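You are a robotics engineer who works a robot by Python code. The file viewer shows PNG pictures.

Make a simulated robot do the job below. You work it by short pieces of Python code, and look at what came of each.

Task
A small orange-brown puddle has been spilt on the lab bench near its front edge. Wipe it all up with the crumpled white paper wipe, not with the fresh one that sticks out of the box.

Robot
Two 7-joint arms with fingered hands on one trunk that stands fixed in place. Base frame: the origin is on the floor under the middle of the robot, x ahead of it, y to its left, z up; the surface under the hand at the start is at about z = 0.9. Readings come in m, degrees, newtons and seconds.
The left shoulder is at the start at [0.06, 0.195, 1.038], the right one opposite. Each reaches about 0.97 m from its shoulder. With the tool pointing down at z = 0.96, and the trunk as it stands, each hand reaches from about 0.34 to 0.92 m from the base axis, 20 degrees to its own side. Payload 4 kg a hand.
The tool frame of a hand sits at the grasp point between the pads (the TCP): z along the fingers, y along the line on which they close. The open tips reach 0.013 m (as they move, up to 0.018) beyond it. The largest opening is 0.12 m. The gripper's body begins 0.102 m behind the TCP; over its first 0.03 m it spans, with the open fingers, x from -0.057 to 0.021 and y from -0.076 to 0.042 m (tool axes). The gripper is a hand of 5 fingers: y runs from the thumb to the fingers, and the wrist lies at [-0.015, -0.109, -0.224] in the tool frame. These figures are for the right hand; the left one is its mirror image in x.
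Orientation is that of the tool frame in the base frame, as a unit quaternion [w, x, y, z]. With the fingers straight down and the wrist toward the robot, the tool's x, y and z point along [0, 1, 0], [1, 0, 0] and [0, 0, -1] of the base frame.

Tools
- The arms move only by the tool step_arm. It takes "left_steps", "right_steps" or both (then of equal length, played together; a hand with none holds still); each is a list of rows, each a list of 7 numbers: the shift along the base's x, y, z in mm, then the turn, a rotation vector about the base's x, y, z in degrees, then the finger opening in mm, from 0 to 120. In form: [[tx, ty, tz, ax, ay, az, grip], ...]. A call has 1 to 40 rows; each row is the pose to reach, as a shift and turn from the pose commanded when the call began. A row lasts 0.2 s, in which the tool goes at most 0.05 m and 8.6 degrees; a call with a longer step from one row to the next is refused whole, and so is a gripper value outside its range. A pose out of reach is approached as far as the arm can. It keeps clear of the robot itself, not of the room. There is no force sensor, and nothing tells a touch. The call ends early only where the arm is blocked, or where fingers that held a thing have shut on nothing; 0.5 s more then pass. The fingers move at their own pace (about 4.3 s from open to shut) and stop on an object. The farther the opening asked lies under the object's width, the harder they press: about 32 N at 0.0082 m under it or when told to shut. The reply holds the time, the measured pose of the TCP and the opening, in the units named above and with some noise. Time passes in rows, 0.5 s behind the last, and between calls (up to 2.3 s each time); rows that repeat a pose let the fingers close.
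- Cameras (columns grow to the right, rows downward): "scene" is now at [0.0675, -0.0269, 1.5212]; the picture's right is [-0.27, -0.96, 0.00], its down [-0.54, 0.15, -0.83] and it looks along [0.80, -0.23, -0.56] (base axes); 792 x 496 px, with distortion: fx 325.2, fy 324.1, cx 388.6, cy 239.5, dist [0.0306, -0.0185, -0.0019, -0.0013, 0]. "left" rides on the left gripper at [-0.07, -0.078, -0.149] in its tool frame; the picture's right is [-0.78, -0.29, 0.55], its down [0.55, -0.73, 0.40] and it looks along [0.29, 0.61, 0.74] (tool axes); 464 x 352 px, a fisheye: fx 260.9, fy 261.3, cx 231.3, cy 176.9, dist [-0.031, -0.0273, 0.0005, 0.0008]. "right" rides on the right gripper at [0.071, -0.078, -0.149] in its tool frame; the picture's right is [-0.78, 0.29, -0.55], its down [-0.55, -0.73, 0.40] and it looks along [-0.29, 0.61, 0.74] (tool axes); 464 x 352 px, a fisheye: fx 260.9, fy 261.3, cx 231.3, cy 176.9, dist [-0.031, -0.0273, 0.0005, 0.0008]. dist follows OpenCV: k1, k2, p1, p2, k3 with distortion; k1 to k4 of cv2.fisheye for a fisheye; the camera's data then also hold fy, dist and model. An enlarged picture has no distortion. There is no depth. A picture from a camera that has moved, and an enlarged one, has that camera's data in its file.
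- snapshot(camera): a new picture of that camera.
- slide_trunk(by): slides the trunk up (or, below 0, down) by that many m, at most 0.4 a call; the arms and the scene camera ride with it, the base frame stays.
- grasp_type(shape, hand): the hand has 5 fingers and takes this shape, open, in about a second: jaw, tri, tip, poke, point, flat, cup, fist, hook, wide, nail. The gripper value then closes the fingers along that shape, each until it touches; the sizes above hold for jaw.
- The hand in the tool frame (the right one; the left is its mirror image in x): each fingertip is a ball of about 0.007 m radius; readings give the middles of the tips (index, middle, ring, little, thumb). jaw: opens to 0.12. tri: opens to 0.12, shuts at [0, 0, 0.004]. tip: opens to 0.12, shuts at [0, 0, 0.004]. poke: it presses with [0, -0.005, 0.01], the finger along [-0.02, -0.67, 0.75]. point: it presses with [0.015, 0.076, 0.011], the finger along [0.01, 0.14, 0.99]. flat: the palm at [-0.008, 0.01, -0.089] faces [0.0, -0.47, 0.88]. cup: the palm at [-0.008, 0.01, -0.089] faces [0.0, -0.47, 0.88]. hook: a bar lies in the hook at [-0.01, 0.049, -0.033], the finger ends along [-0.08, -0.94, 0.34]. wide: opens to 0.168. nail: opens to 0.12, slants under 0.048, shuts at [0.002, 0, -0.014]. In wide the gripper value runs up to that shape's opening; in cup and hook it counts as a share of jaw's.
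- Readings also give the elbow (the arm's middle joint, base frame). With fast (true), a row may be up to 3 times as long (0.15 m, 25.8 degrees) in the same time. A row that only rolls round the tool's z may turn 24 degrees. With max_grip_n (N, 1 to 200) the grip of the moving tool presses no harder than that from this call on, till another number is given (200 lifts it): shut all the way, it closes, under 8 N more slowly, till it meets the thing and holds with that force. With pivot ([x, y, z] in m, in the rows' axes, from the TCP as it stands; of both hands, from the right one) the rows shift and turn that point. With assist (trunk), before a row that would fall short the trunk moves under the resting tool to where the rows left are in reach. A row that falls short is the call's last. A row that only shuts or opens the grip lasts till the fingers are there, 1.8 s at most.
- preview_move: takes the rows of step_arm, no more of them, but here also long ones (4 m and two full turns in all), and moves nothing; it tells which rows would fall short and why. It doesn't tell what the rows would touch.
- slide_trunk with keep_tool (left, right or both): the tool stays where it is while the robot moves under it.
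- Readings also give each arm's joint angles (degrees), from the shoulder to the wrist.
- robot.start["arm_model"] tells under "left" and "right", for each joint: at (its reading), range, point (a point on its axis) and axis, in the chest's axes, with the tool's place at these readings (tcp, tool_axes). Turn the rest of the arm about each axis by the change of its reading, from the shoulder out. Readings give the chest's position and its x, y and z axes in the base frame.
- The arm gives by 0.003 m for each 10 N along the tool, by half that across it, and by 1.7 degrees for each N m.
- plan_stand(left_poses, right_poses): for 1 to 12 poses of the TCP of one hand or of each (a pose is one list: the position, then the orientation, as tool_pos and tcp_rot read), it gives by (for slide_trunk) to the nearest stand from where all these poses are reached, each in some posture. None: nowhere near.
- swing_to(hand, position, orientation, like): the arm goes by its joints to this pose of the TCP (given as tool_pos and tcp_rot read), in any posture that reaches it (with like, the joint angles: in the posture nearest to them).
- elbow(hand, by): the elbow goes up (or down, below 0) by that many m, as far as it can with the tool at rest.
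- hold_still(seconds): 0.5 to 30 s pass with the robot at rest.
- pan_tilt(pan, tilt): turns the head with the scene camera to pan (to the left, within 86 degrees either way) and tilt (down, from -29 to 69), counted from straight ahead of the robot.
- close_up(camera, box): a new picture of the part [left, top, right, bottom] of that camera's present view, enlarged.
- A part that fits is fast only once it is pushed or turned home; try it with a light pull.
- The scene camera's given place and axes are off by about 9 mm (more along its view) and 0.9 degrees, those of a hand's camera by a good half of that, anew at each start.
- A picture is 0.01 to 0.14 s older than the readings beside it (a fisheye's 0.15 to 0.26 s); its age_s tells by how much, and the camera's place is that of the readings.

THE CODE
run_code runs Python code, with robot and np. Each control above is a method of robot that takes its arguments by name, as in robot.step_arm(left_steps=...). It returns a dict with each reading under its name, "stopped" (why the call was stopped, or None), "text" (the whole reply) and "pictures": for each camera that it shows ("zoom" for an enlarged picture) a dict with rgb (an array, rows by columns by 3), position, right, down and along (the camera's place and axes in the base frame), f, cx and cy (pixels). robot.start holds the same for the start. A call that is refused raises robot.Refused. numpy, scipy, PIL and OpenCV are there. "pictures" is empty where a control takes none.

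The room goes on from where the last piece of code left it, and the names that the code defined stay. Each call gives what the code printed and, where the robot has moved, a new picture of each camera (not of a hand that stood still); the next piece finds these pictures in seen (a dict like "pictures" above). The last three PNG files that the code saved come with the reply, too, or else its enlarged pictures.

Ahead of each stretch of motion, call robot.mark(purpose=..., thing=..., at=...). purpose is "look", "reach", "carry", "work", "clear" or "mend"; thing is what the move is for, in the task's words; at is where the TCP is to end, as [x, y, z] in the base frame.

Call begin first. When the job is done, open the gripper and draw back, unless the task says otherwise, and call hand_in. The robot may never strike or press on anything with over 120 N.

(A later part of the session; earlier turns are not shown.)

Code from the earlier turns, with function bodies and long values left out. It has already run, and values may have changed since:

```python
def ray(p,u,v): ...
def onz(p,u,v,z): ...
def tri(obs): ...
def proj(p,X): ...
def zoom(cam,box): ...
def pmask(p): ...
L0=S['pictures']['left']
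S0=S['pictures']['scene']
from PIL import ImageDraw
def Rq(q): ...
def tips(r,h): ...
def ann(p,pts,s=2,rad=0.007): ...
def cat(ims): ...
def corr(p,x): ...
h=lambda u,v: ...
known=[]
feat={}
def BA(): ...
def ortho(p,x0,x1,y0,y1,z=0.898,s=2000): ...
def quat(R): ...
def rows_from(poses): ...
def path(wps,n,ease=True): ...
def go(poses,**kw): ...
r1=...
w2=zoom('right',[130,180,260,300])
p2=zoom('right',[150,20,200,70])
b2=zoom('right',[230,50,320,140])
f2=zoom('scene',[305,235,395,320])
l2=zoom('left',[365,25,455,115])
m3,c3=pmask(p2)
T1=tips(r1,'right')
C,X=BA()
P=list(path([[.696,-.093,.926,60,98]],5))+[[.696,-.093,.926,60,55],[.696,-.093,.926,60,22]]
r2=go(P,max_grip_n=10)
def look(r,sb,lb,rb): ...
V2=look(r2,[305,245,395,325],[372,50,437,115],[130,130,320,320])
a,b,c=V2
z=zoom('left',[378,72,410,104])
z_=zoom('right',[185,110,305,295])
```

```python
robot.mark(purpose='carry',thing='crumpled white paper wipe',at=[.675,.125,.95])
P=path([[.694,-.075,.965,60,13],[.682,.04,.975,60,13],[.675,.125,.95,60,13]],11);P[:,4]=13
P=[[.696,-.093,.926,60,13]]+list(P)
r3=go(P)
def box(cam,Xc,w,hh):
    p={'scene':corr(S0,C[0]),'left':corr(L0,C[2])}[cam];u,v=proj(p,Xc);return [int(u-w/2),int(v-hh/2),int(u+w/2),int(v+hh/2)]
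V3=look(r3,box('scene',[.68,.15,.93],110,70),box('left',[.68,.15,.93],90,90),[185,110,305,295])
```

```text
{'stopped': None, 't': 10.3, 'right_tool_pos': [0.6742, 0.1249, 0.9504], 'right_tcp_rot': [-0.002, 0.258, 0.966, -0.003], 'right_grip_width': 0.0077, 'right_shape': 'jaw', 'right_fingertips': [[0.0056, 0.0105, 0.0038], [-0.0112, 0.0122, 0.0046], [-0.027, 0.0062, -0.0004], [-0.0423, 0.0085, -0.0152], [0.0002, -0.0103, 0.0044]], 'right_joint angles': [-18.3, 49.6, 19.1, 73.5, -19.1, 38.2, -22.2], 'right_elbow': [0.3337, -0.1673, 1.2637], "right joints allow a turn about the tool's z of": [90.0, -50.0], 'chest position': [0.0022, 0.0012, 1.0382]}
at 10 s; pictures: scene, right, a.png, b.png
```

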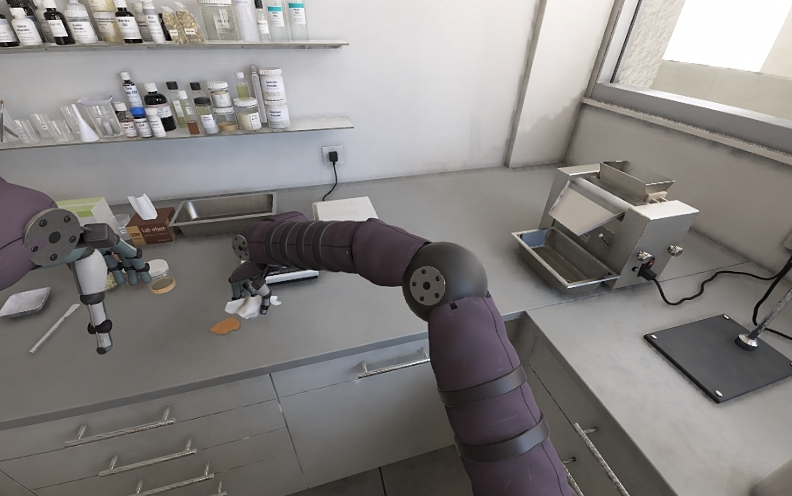

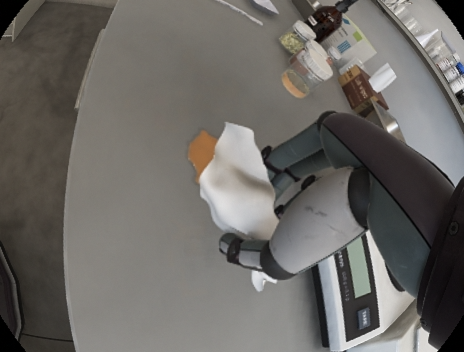

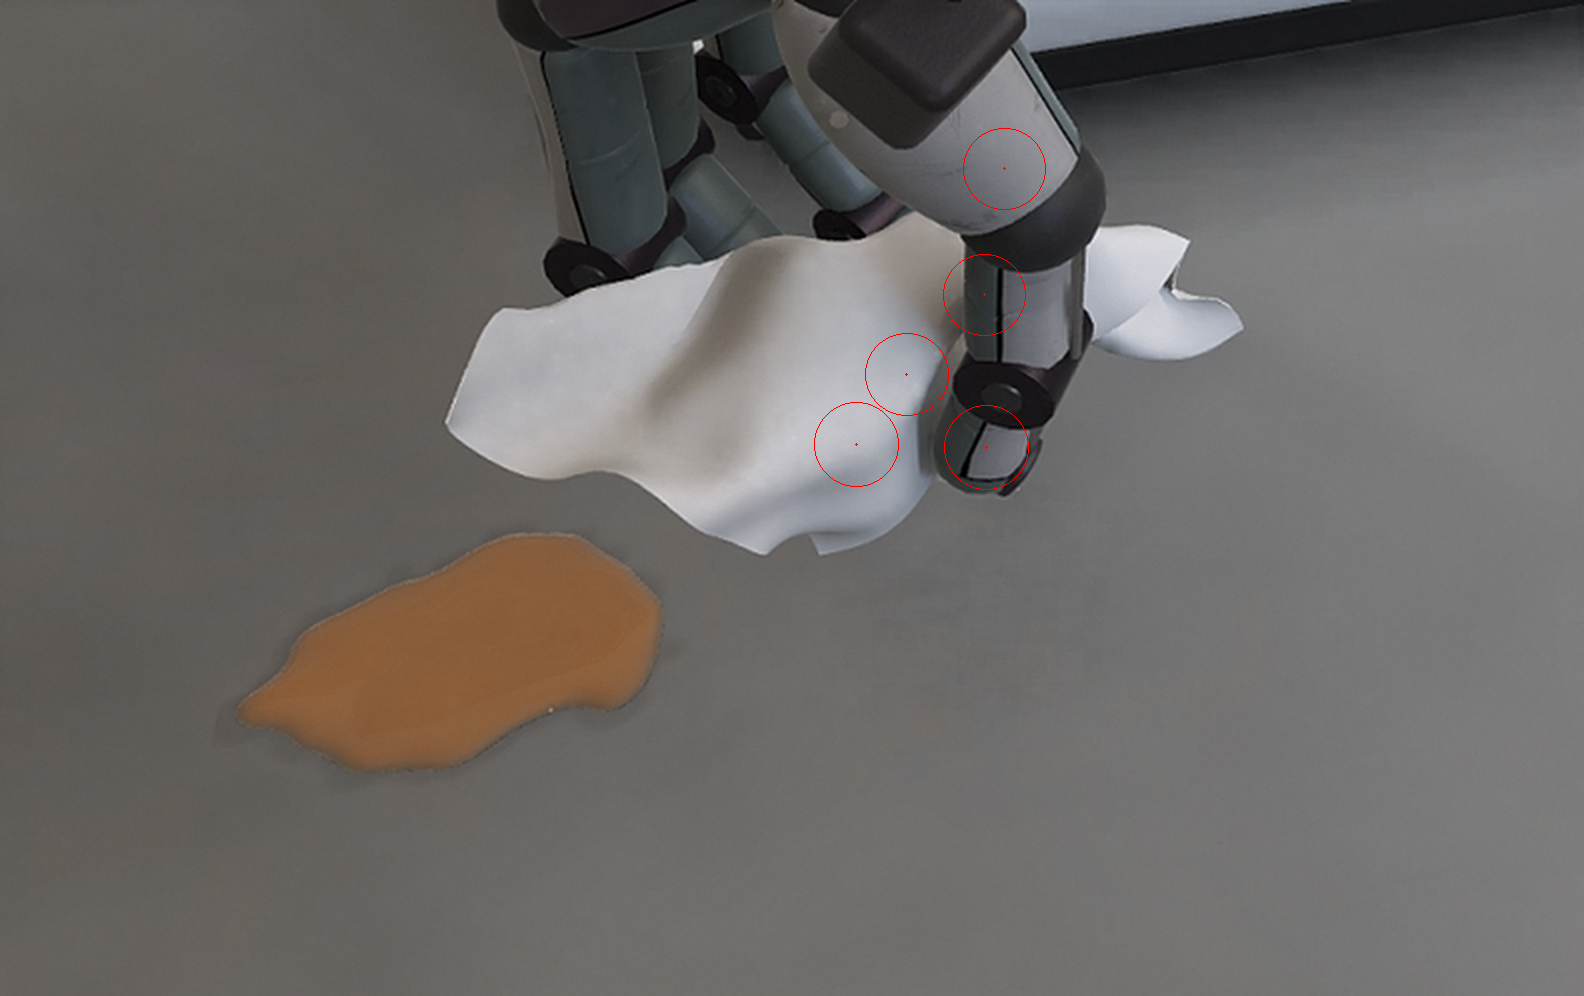

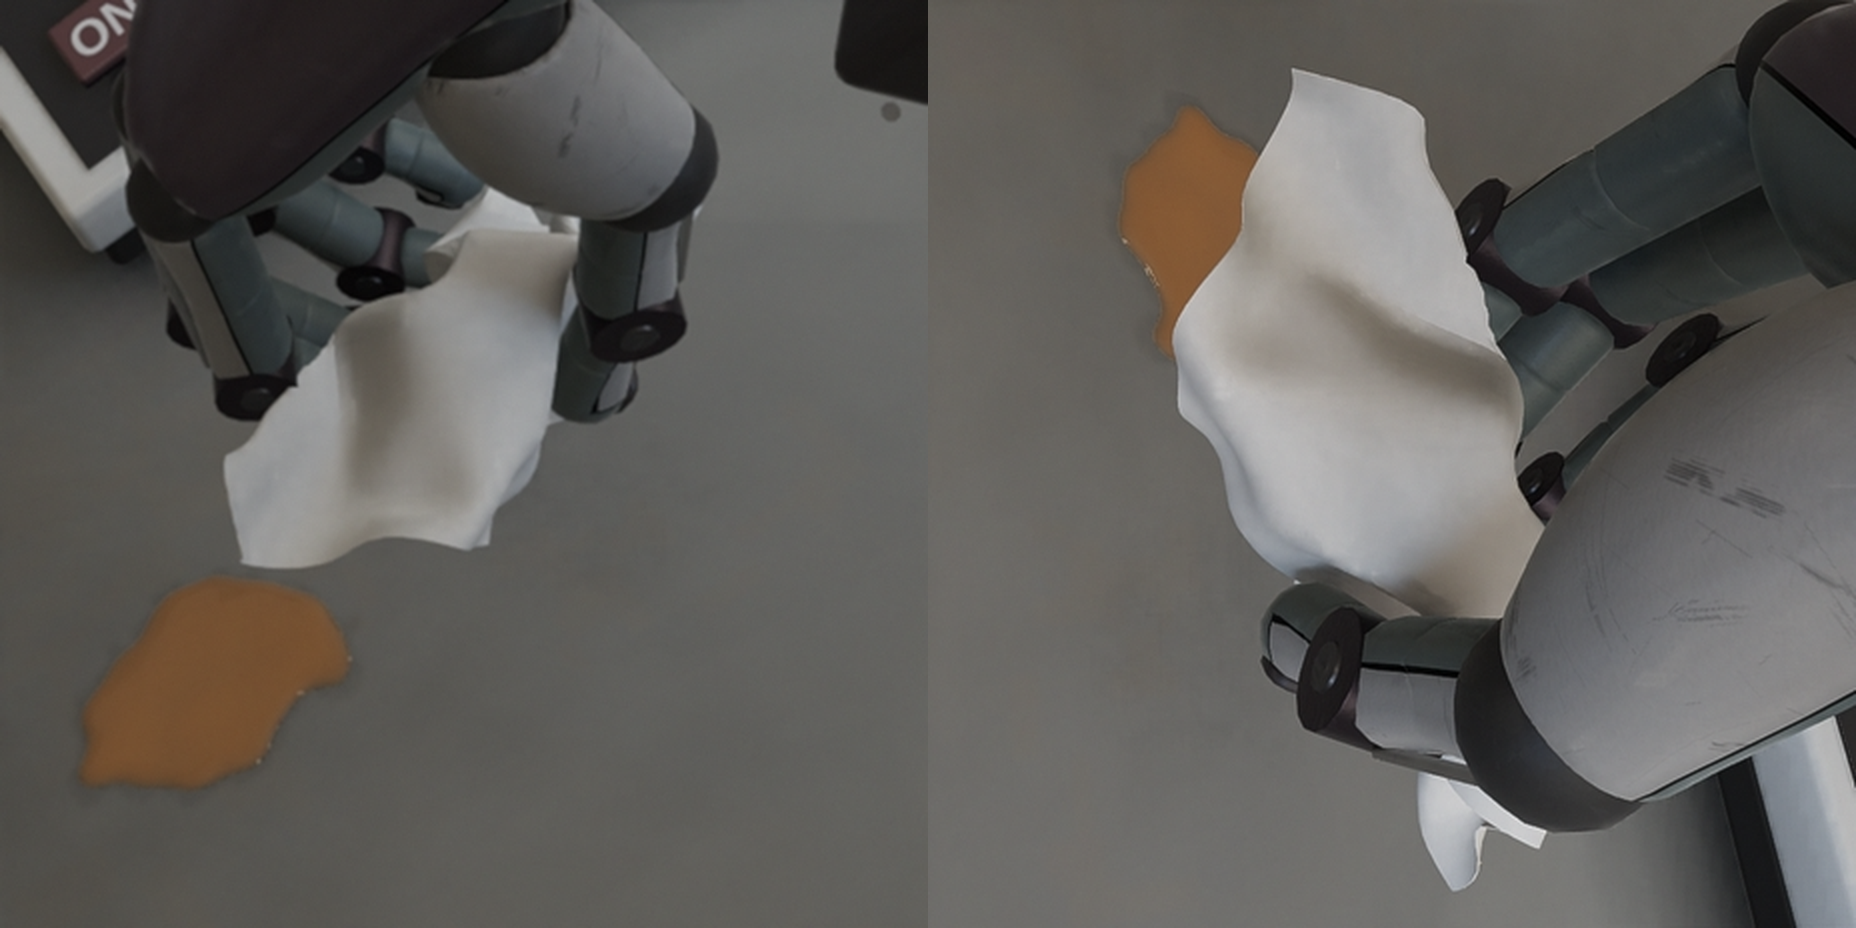

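```python
a,b,c=V3
print(tri([(a,*h(1243,327)),(c,*h(1458-928,890))]),tri([(a,*h(820,553)),(b,*h(489,544)),(c,*h(1181-928,412))]))
P=list(path([[.674,.132,.925,60,13],[.674,.148,.915,60,13]],4,False))+[[.674,y,.915,60,13] for y in np.linspace(.155,.295,20)]
pv=robot.preview_move(right_steps=rows_from(P))['text'];print(pv)
if 'every row is in reach' in pv:
    robot.mark(purpose='work',thing='orange-brown puddle',at=[.674,.295,.915])
    r4=go(P)
    V4=look(r4,box('scene',[.68,.24,.91],120,75),box('left',[.68,.23,.91],100,100),[150,120,370,340])
```

```text
(array([0.7002, 0.0766, 0.9339]), [0.0006, 0.0006]) (array([0.6492, 0.1457, 0.9498]), [0.0056, 0.0014, 0.0043])
right hand would fall short: row 24 (row 24: the arm would meet the other arm; short by 0.009 m and 0.0 degrees; another posture of the arm reaches the last pose; with assist the robot looks for a place from which the rows are in reach)
right fingertips at the last pose, as now bent (base frame): [[0.673, 0.307, 0.912], [0.688, 0.299, 0.911], [0.699, 0.287, 0.916], [0.713, 0.281, 0.931], [0.667, 0.286, 0.912]]
at 10 s; pictures: scene
```

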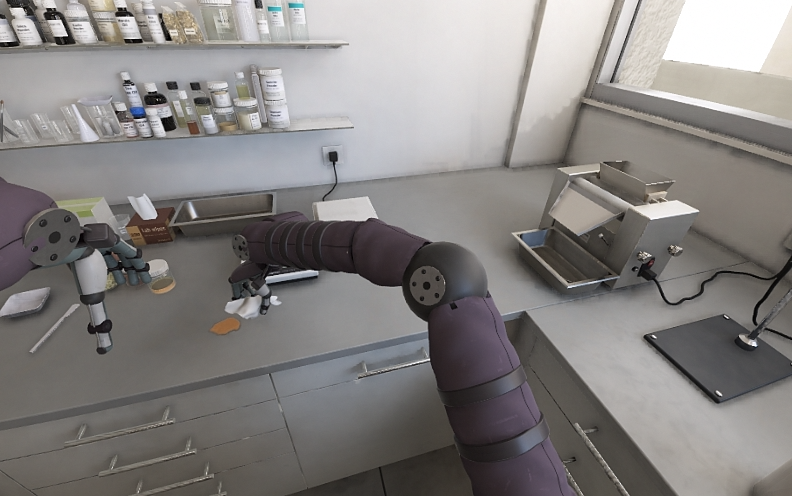

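```python
P=list(path([[.674,.132,.925,60,13],[.674,.148,.915,60,13]],4,False))+[[.674,y,.915,60,13] for y in np.linspace(.156,.268,16)]
pv=robot.preview_move(right_steps=rows_from(P))['text'];print(pv)
if 'every row is in reach' in pv:
    robot.mark(purpose='work',thing='orange-brown puddle',at=[.674,.268,.915])
    r4=go(P)
    V4=look(r4,box('scene',[.68,.24,.91],120,75),box('left',[.68,.23,.91],100,100),[150,120,370,340])
```

```text
every row is in reach
right fingertips at the last pose, as now bent (base frame): [[0.673, 0.28, 0.912], [0.688, 0.272, 0.911], [0.699, 0.26, 0.916], [0.713, 0.254, 0.931], [0.667, 0.259, 0.912]]
{'stopped': None, 't': 15.4, 'right_tool_pos': [0.672, 0.2664, 0.9155], 'right_tcp_rot': [-0.001, 0.258, 0.966, -0.002], 'right_grip_width': 0.0077, 'right_shape': 'jaw', 'right_fingertips': [[0.0056, 0.0105, 0.0038], [-0.0112, 0.0122, 0.0046], [-0.027, 0.0062, -0.0004], [-0.0423, 0.0085, -0.0152], [0.0002, -0.0103, 0.0044]], 'right_joint angles': [-30.9, 67.6, 17.4, 52.5, -24.2, 41.1, -13.1], 'right_elbow': [0.3455, -0.0572, 1.198], "right joints allow a turn about the tool's z of": [0.0, -20.0], 'chest position': [0.0022, 0.0017, 1.0382]}
at 15 s; pictures: scene, right, a.png, b.png
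```

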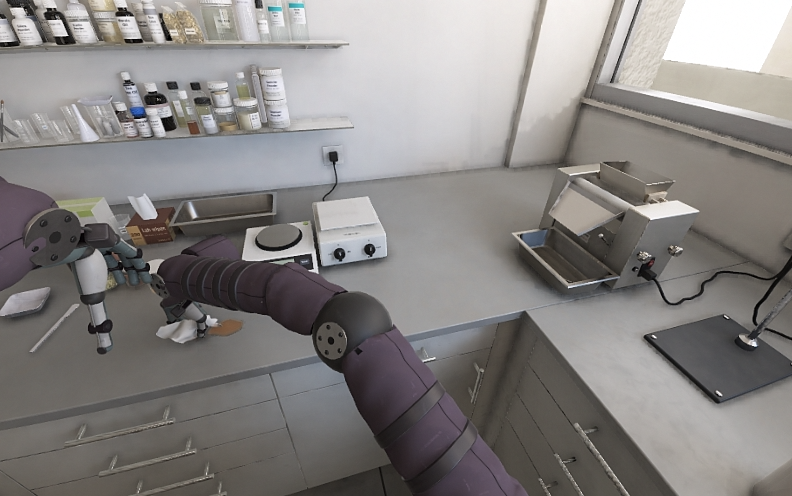

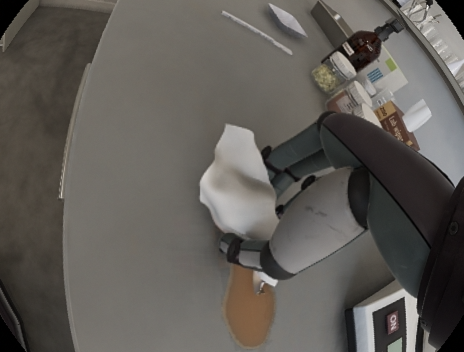

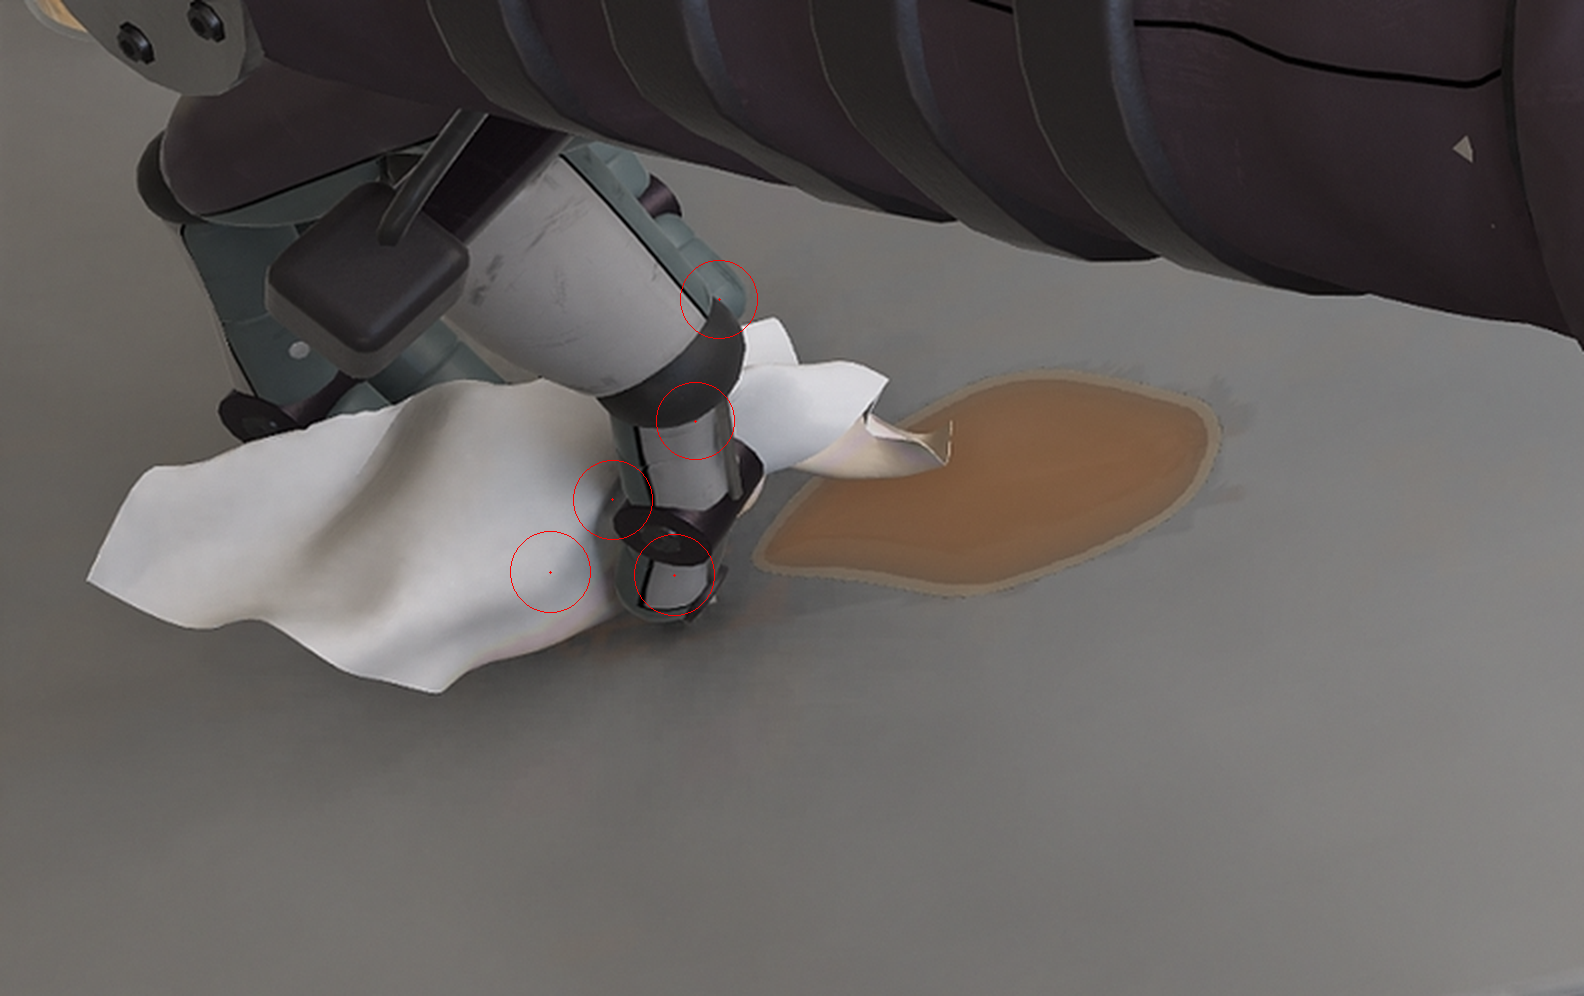

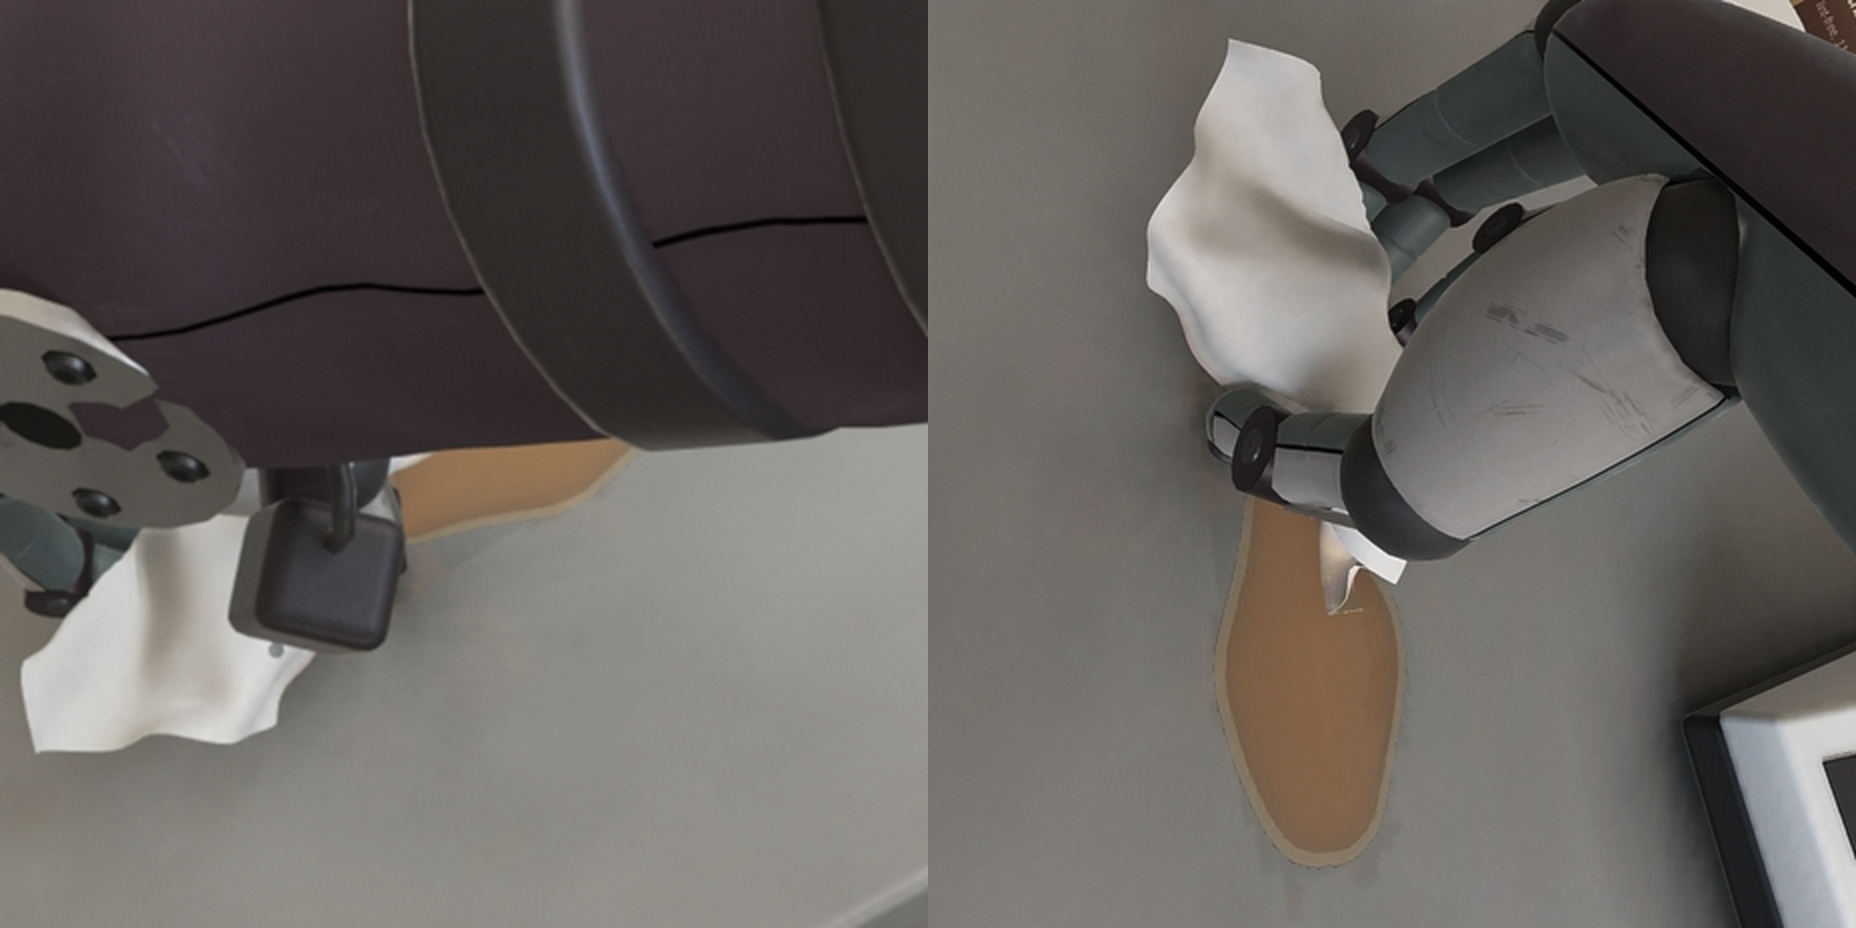

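```python
def grid(im,x0,x1,y0,y1,s):
    d=ImageDraw.Draw(im)
    for x in np.arange(np.ceil(x0*50)/50,x1,.02): v=(x1-x)*s;d.line([0,v,12,v],fill='yellow');d.text((14,v-5),'%.2f'%x,fill='yellow')
    for y in np.arange(np.ceil(y0*50)/50,y1,.02): u=(y1-y)*s;d.line([u,im.height-12,u,im.height],fill='yellow');d.text((u-10,im.height-24),'%.2f'%y,fill='yellow')
    return im
def top(p): return grid(ortho(p,.62,.76,.12,.32,.9,4000),.62,.76,.12,.32,4000)
def stroke(x0,x1,y0,y1,n,z=.915):
    t=np.arange(1,n+1)/n;e=0.6*t+0.4*(1-np.cos(np.pi*t))/2
    return [[x0+(x1-x0)*min(1,k/3),y0+(y1-y0)*s,z,60,13] for k,s in zip(range(1,n+1),e)]
P=stroke(.674,.683,.268,.165,18)+stroke(.683,.692,.165,.268,18)
pv=robot.preview_move(right_steps=rows_from(P))['text'];print(pv)
if 'every row is in reach' in pv:
    robot.mark(purpose='work',thing='orange-brown puddle',at=[.692,.268,.915])
    r5=go(P)
    V5=look(r5,box('scene',[.68,.24,.91],120,75),box('left',[.68,.23,.91],100,100),[150,130,370,350])
    cat([top(V4[0]),top(V5[0])]).save('c.png')
```

```text
every row is in reach
right fingertips at the last pose, as now bent (base frame): [[0.691, 0.28, 0.912], [0.706, 0.272, 0.911], [0.717, 0.26, 0.916], [0.731, 0.254, 0.931], [0.685, 0.259, 0.912]]
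{'stopped': None, 't': 23.0, 'right_tool_pos': [0.6904, 0.2678, 0.9152], 'right_tcp_rot': [-0.002, 0.258, 0.966, -0.003], 'right_grip_width': 0.0077, 'right_shape': 'jaw', 'right_fingertips': [[0.0056, 0.0105, 0.0038], [-0.0112, 0.0122, 0.0046], [-0.027, 0.0062, -0.0004], [-0.0423, 0.0085, -0.0152], [0.0002, -0.0103, 0.0044]], 'right_joint angles': [-30.5, 72.4, 19.9, 42.8, -25.3, 46.0, -15.7], 'right_elbow': [0.3517, -0.0446, 1.1717], "right joints allow a turn about the tool's z of": [0.0, -10.0], 'chest position': [0.0023, 0.0017, 1.0382]}
at 23 s; pictures: scene, right, a.png, b.png, c.png
```

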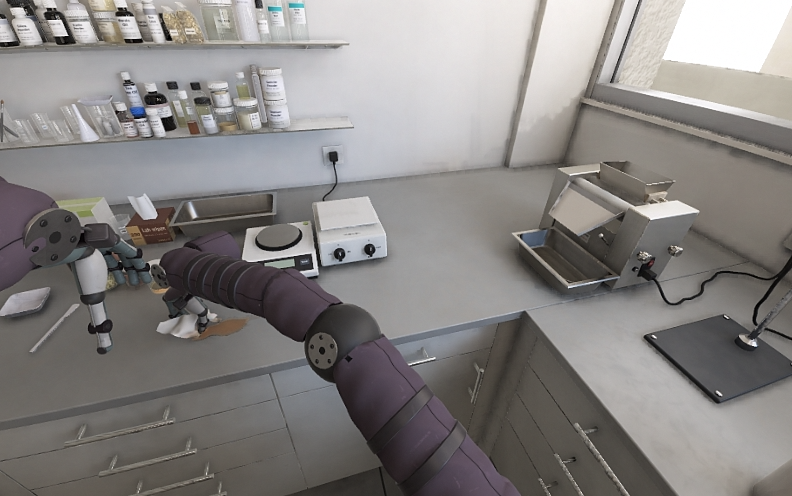

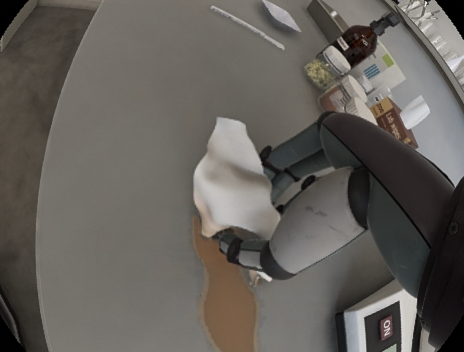

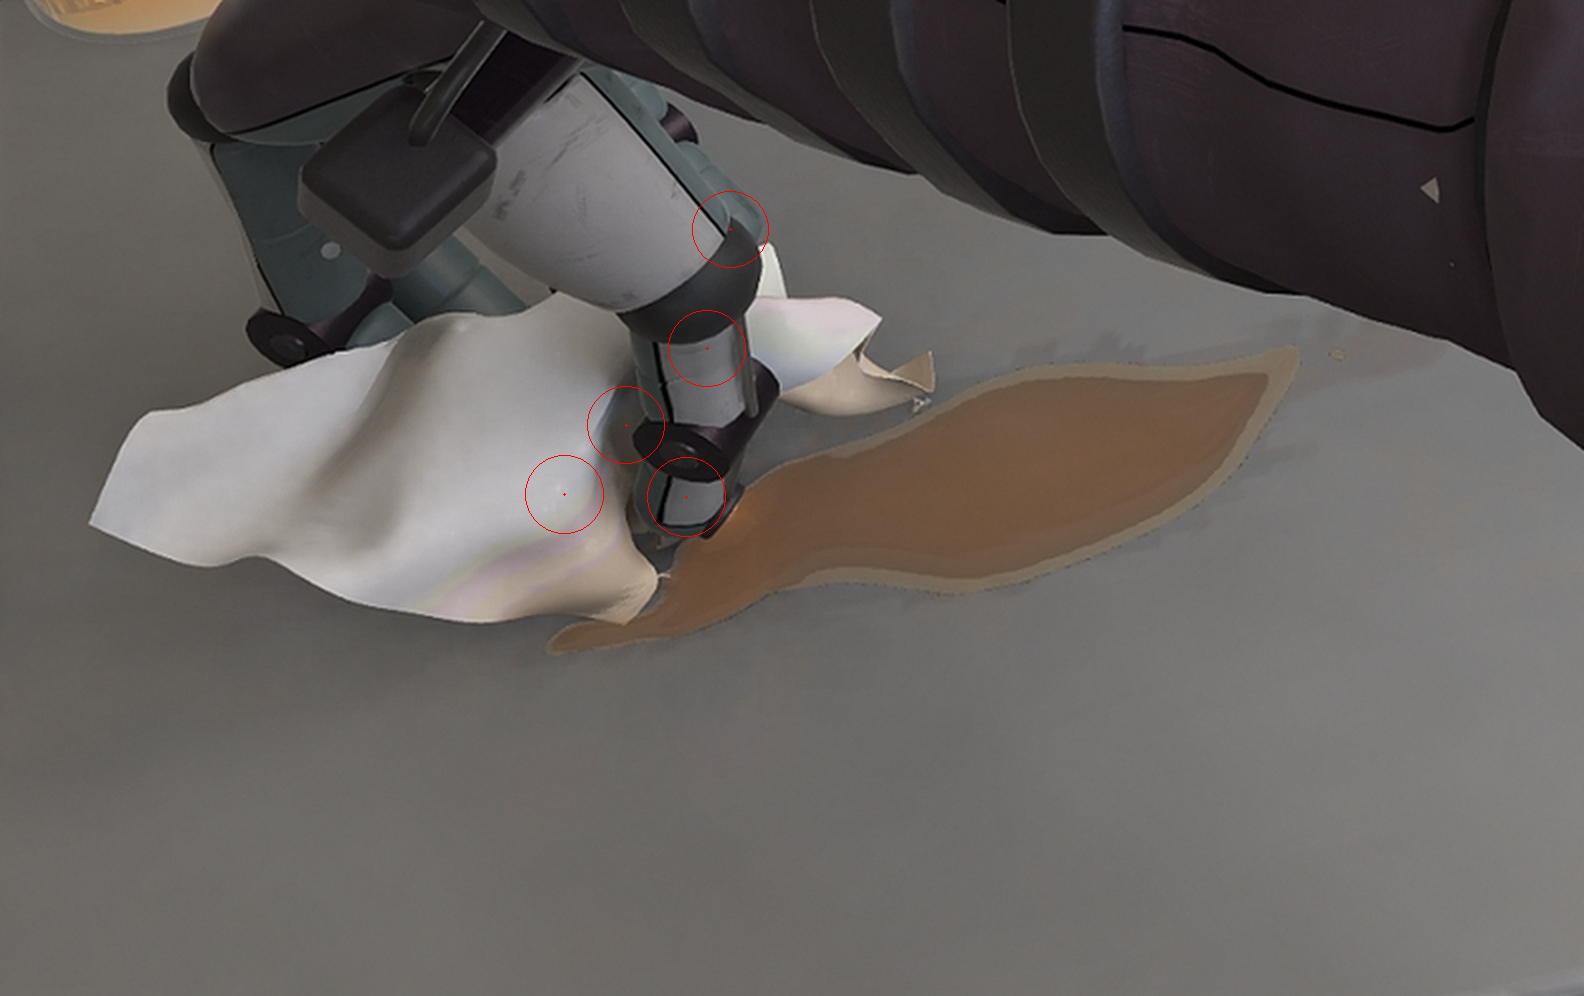

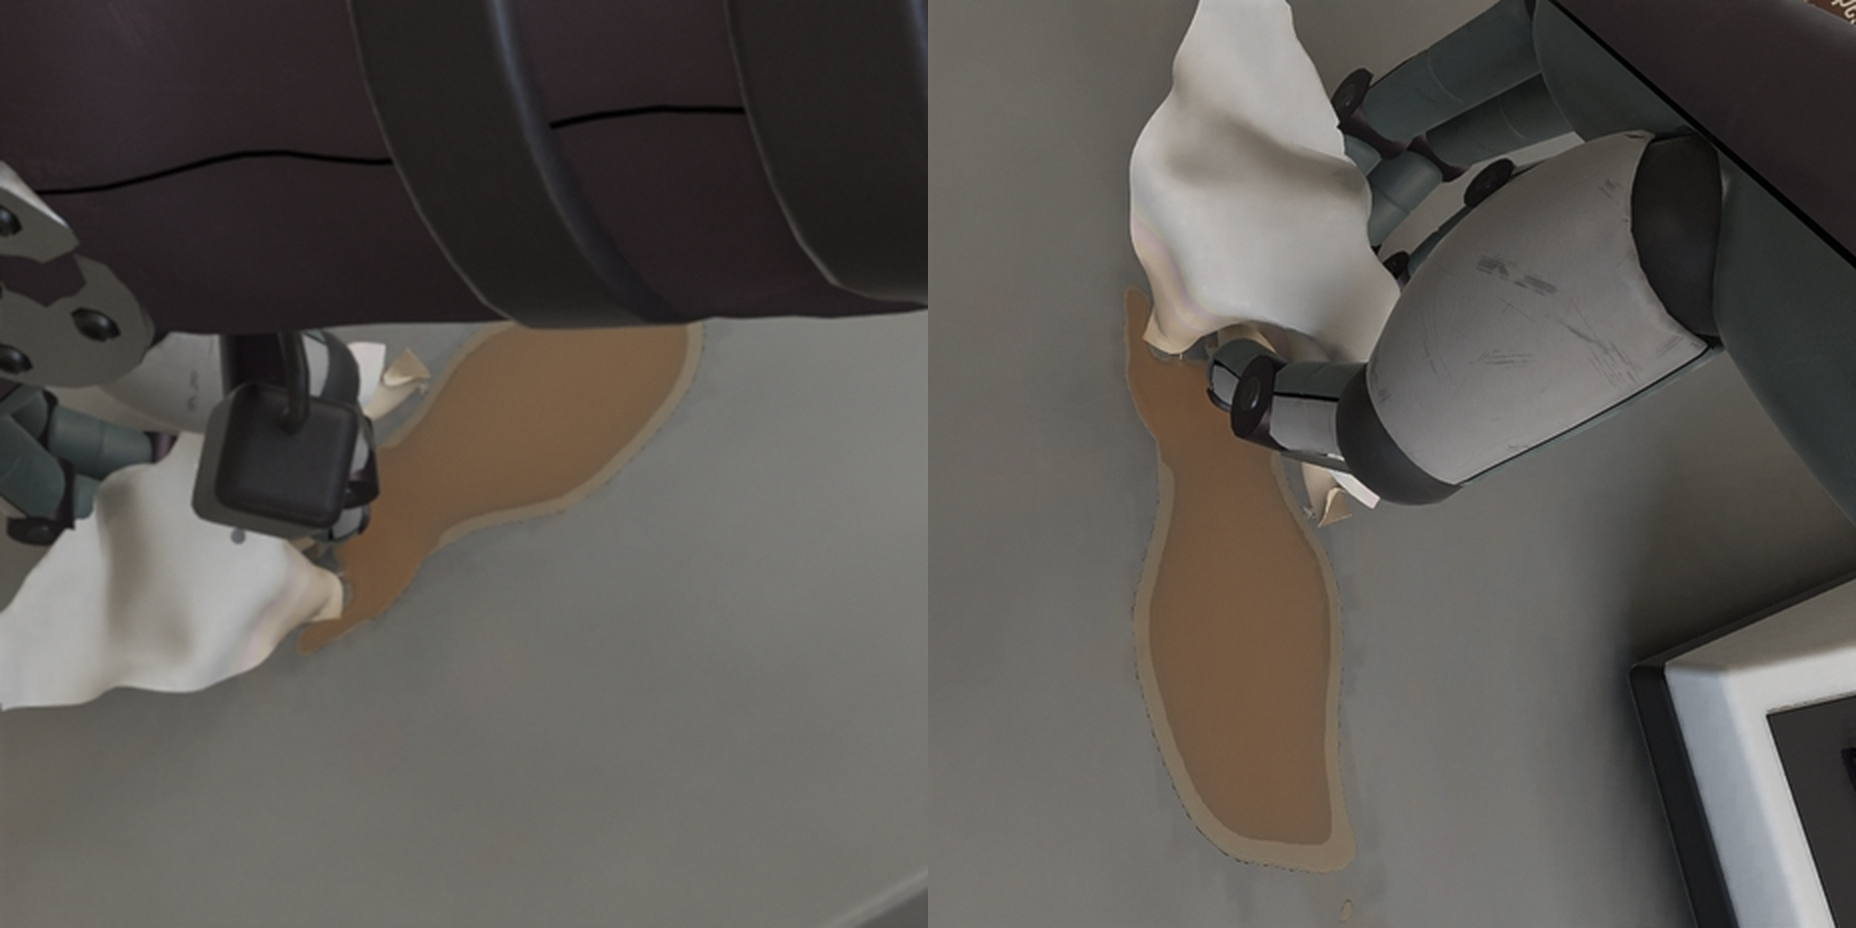

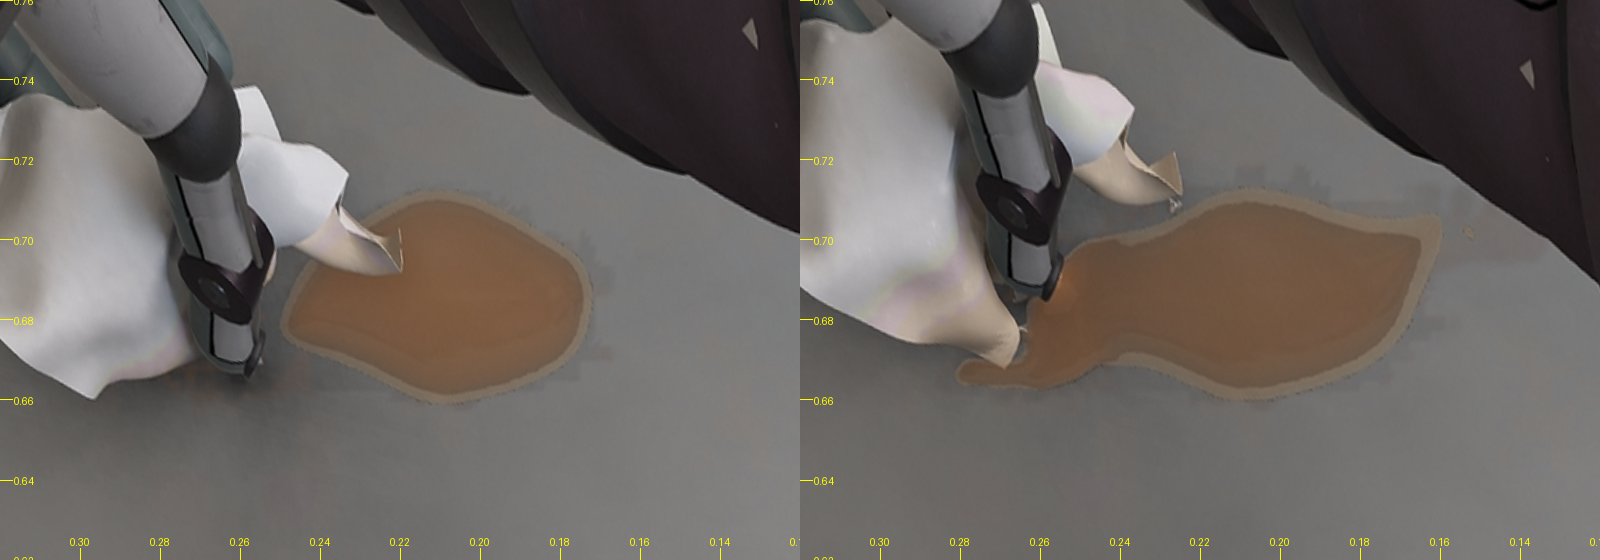

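```python
P=list(path([[.683,.273,.915,60,13],[.674,.268,.915,60,13]],6,False))+[[.674,y,.915,60,13] for y in np.linspace(.266,.21,34)]
pv=robot.preview_move(right_steps=rows_from(P))['text'];print(pv)
if 'every row is in reach' in pv:
    robot.mark(purpose='work',thing='orange-brown puddle',at=[.674,.21,.915])
    r6=go(P)
    V6=look(r6,box('scene',[.68,.22,.91],120,75),box('left',[.68,.23,.91],100,100),[130,110,370,350])
    cat([top(V6[0]),top(V6[2])]).save('c.png')
```

```text
every row is in reach
right fingertips at the last pose, as now bent (base frame): [[0.673, 0.222, 0.912], [0.688, 0.214, 0.911], [0.699, 0.202, 0.916], [0.713, 0.196, 0.931], [0.667, 0.201, 0.912]]
{'stopped': None, 't': 31.3, 'right_tool_pos': [0.6709, 0.2086, 0.9147], 'right_tcp_rot': [-0.001, 0.258, 0.966, -0.002], 'right_grip_width': 0.0077, 'right_shape': 'jaw', 'right_fingertips': [[0.0056, 0.0105, 0.0038], [-0.0112, 0.0122, 0.0046], [-0.027, 0.0062, -0.0004], [-0.0423, 0.0085, -0.0152], [0.0002, -0.0103, 0.0044]], 'right_joint angles': [-26.1, 59.7, 16.4, 64.6, -21.5, 36.6, -16.4], 'right_elbow': [0.3445, -0.0996, 1.2286], "right joints allow a turn about the tool's z of": [60.0, -30.0], 'chest position': [0.0022, 0.0014, 1.0382]}
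at 31 s; pictures: scene, right, a.png, b.png, c.png
```

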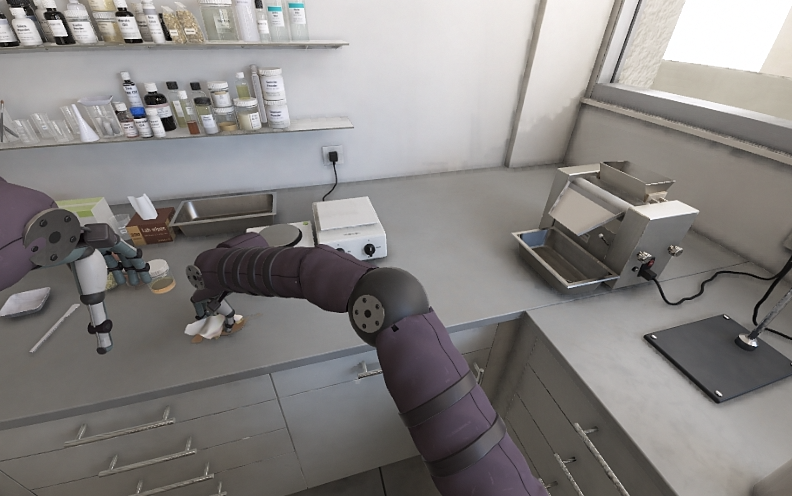

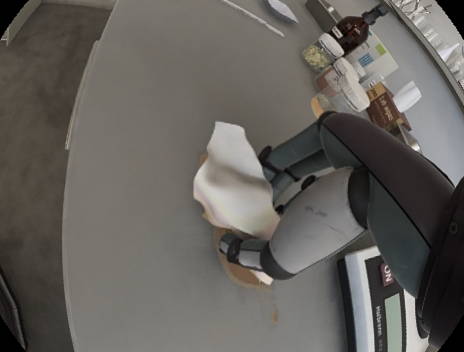

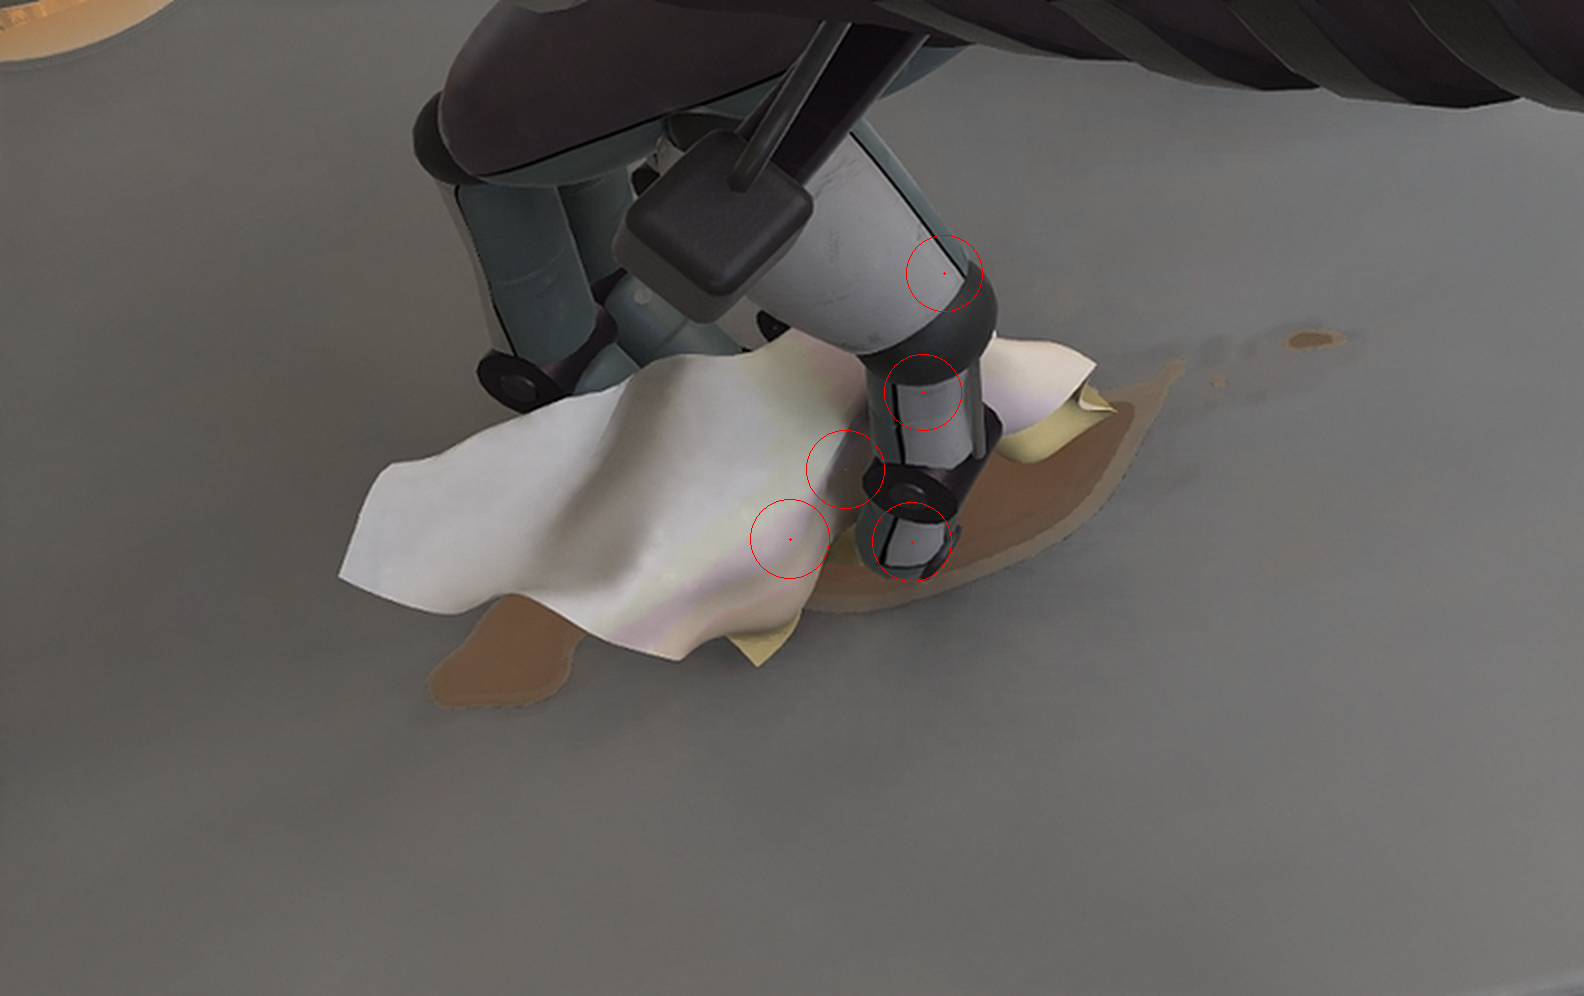

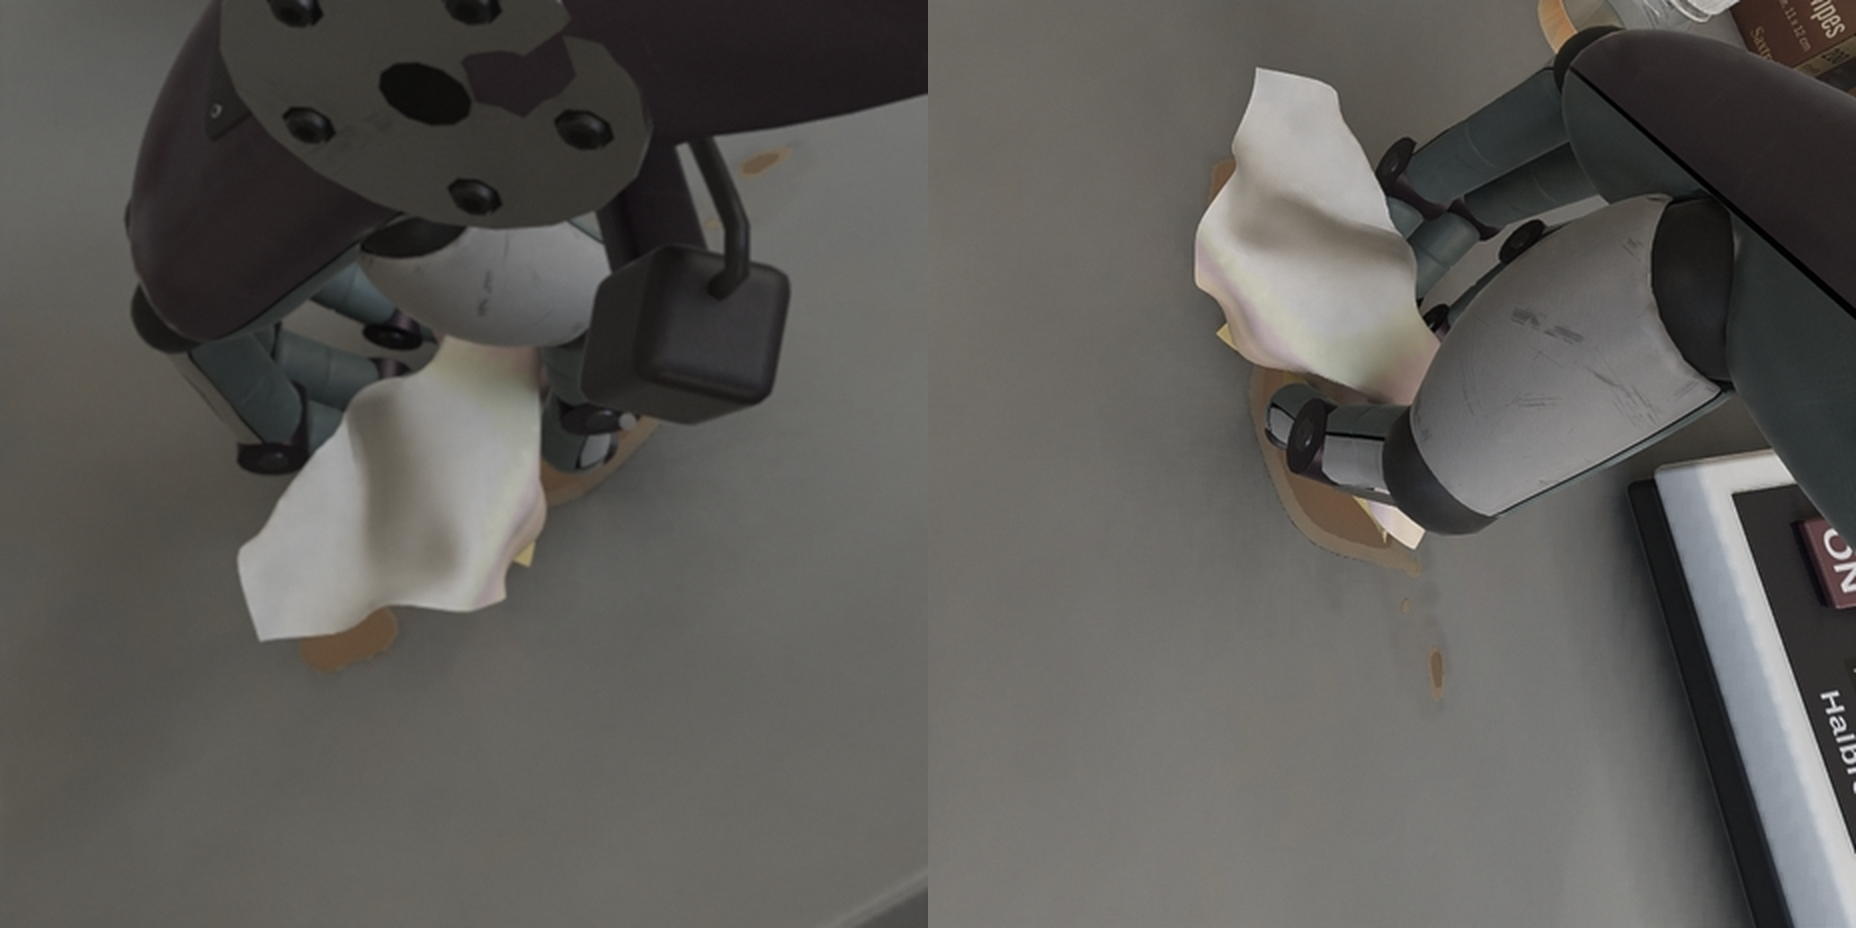

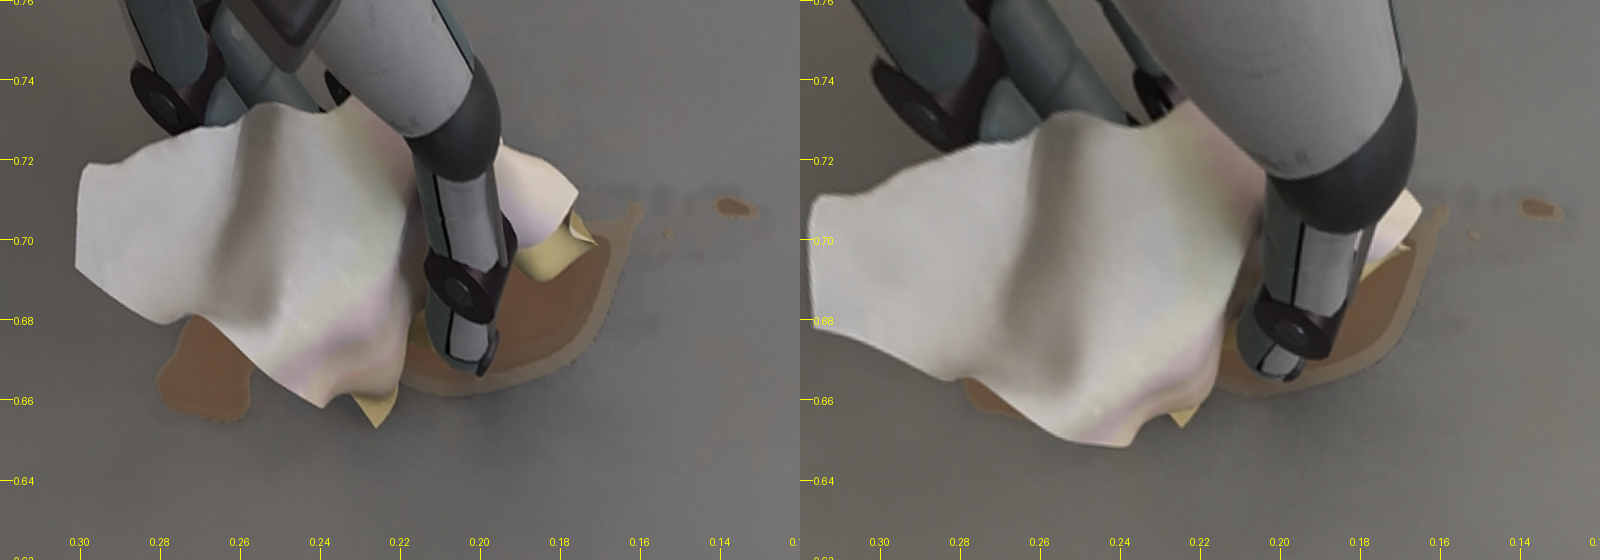

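```python
robot.mark(purpose='work',thing='orange-brown puddle',at=[.674,.21,.915])
r7=robot.hold_still(seconds=8)
V7=look(r7,box('scene',[.68,.22,.91],120,75),box('left',[.68,.23,.91],100,100),[130,110,370,350])
cat([top(V6[0]),top(V7[0])]).save('c.png')
```

```text
at 39 s; pictures: scene, a.png, b.png, c.png
```

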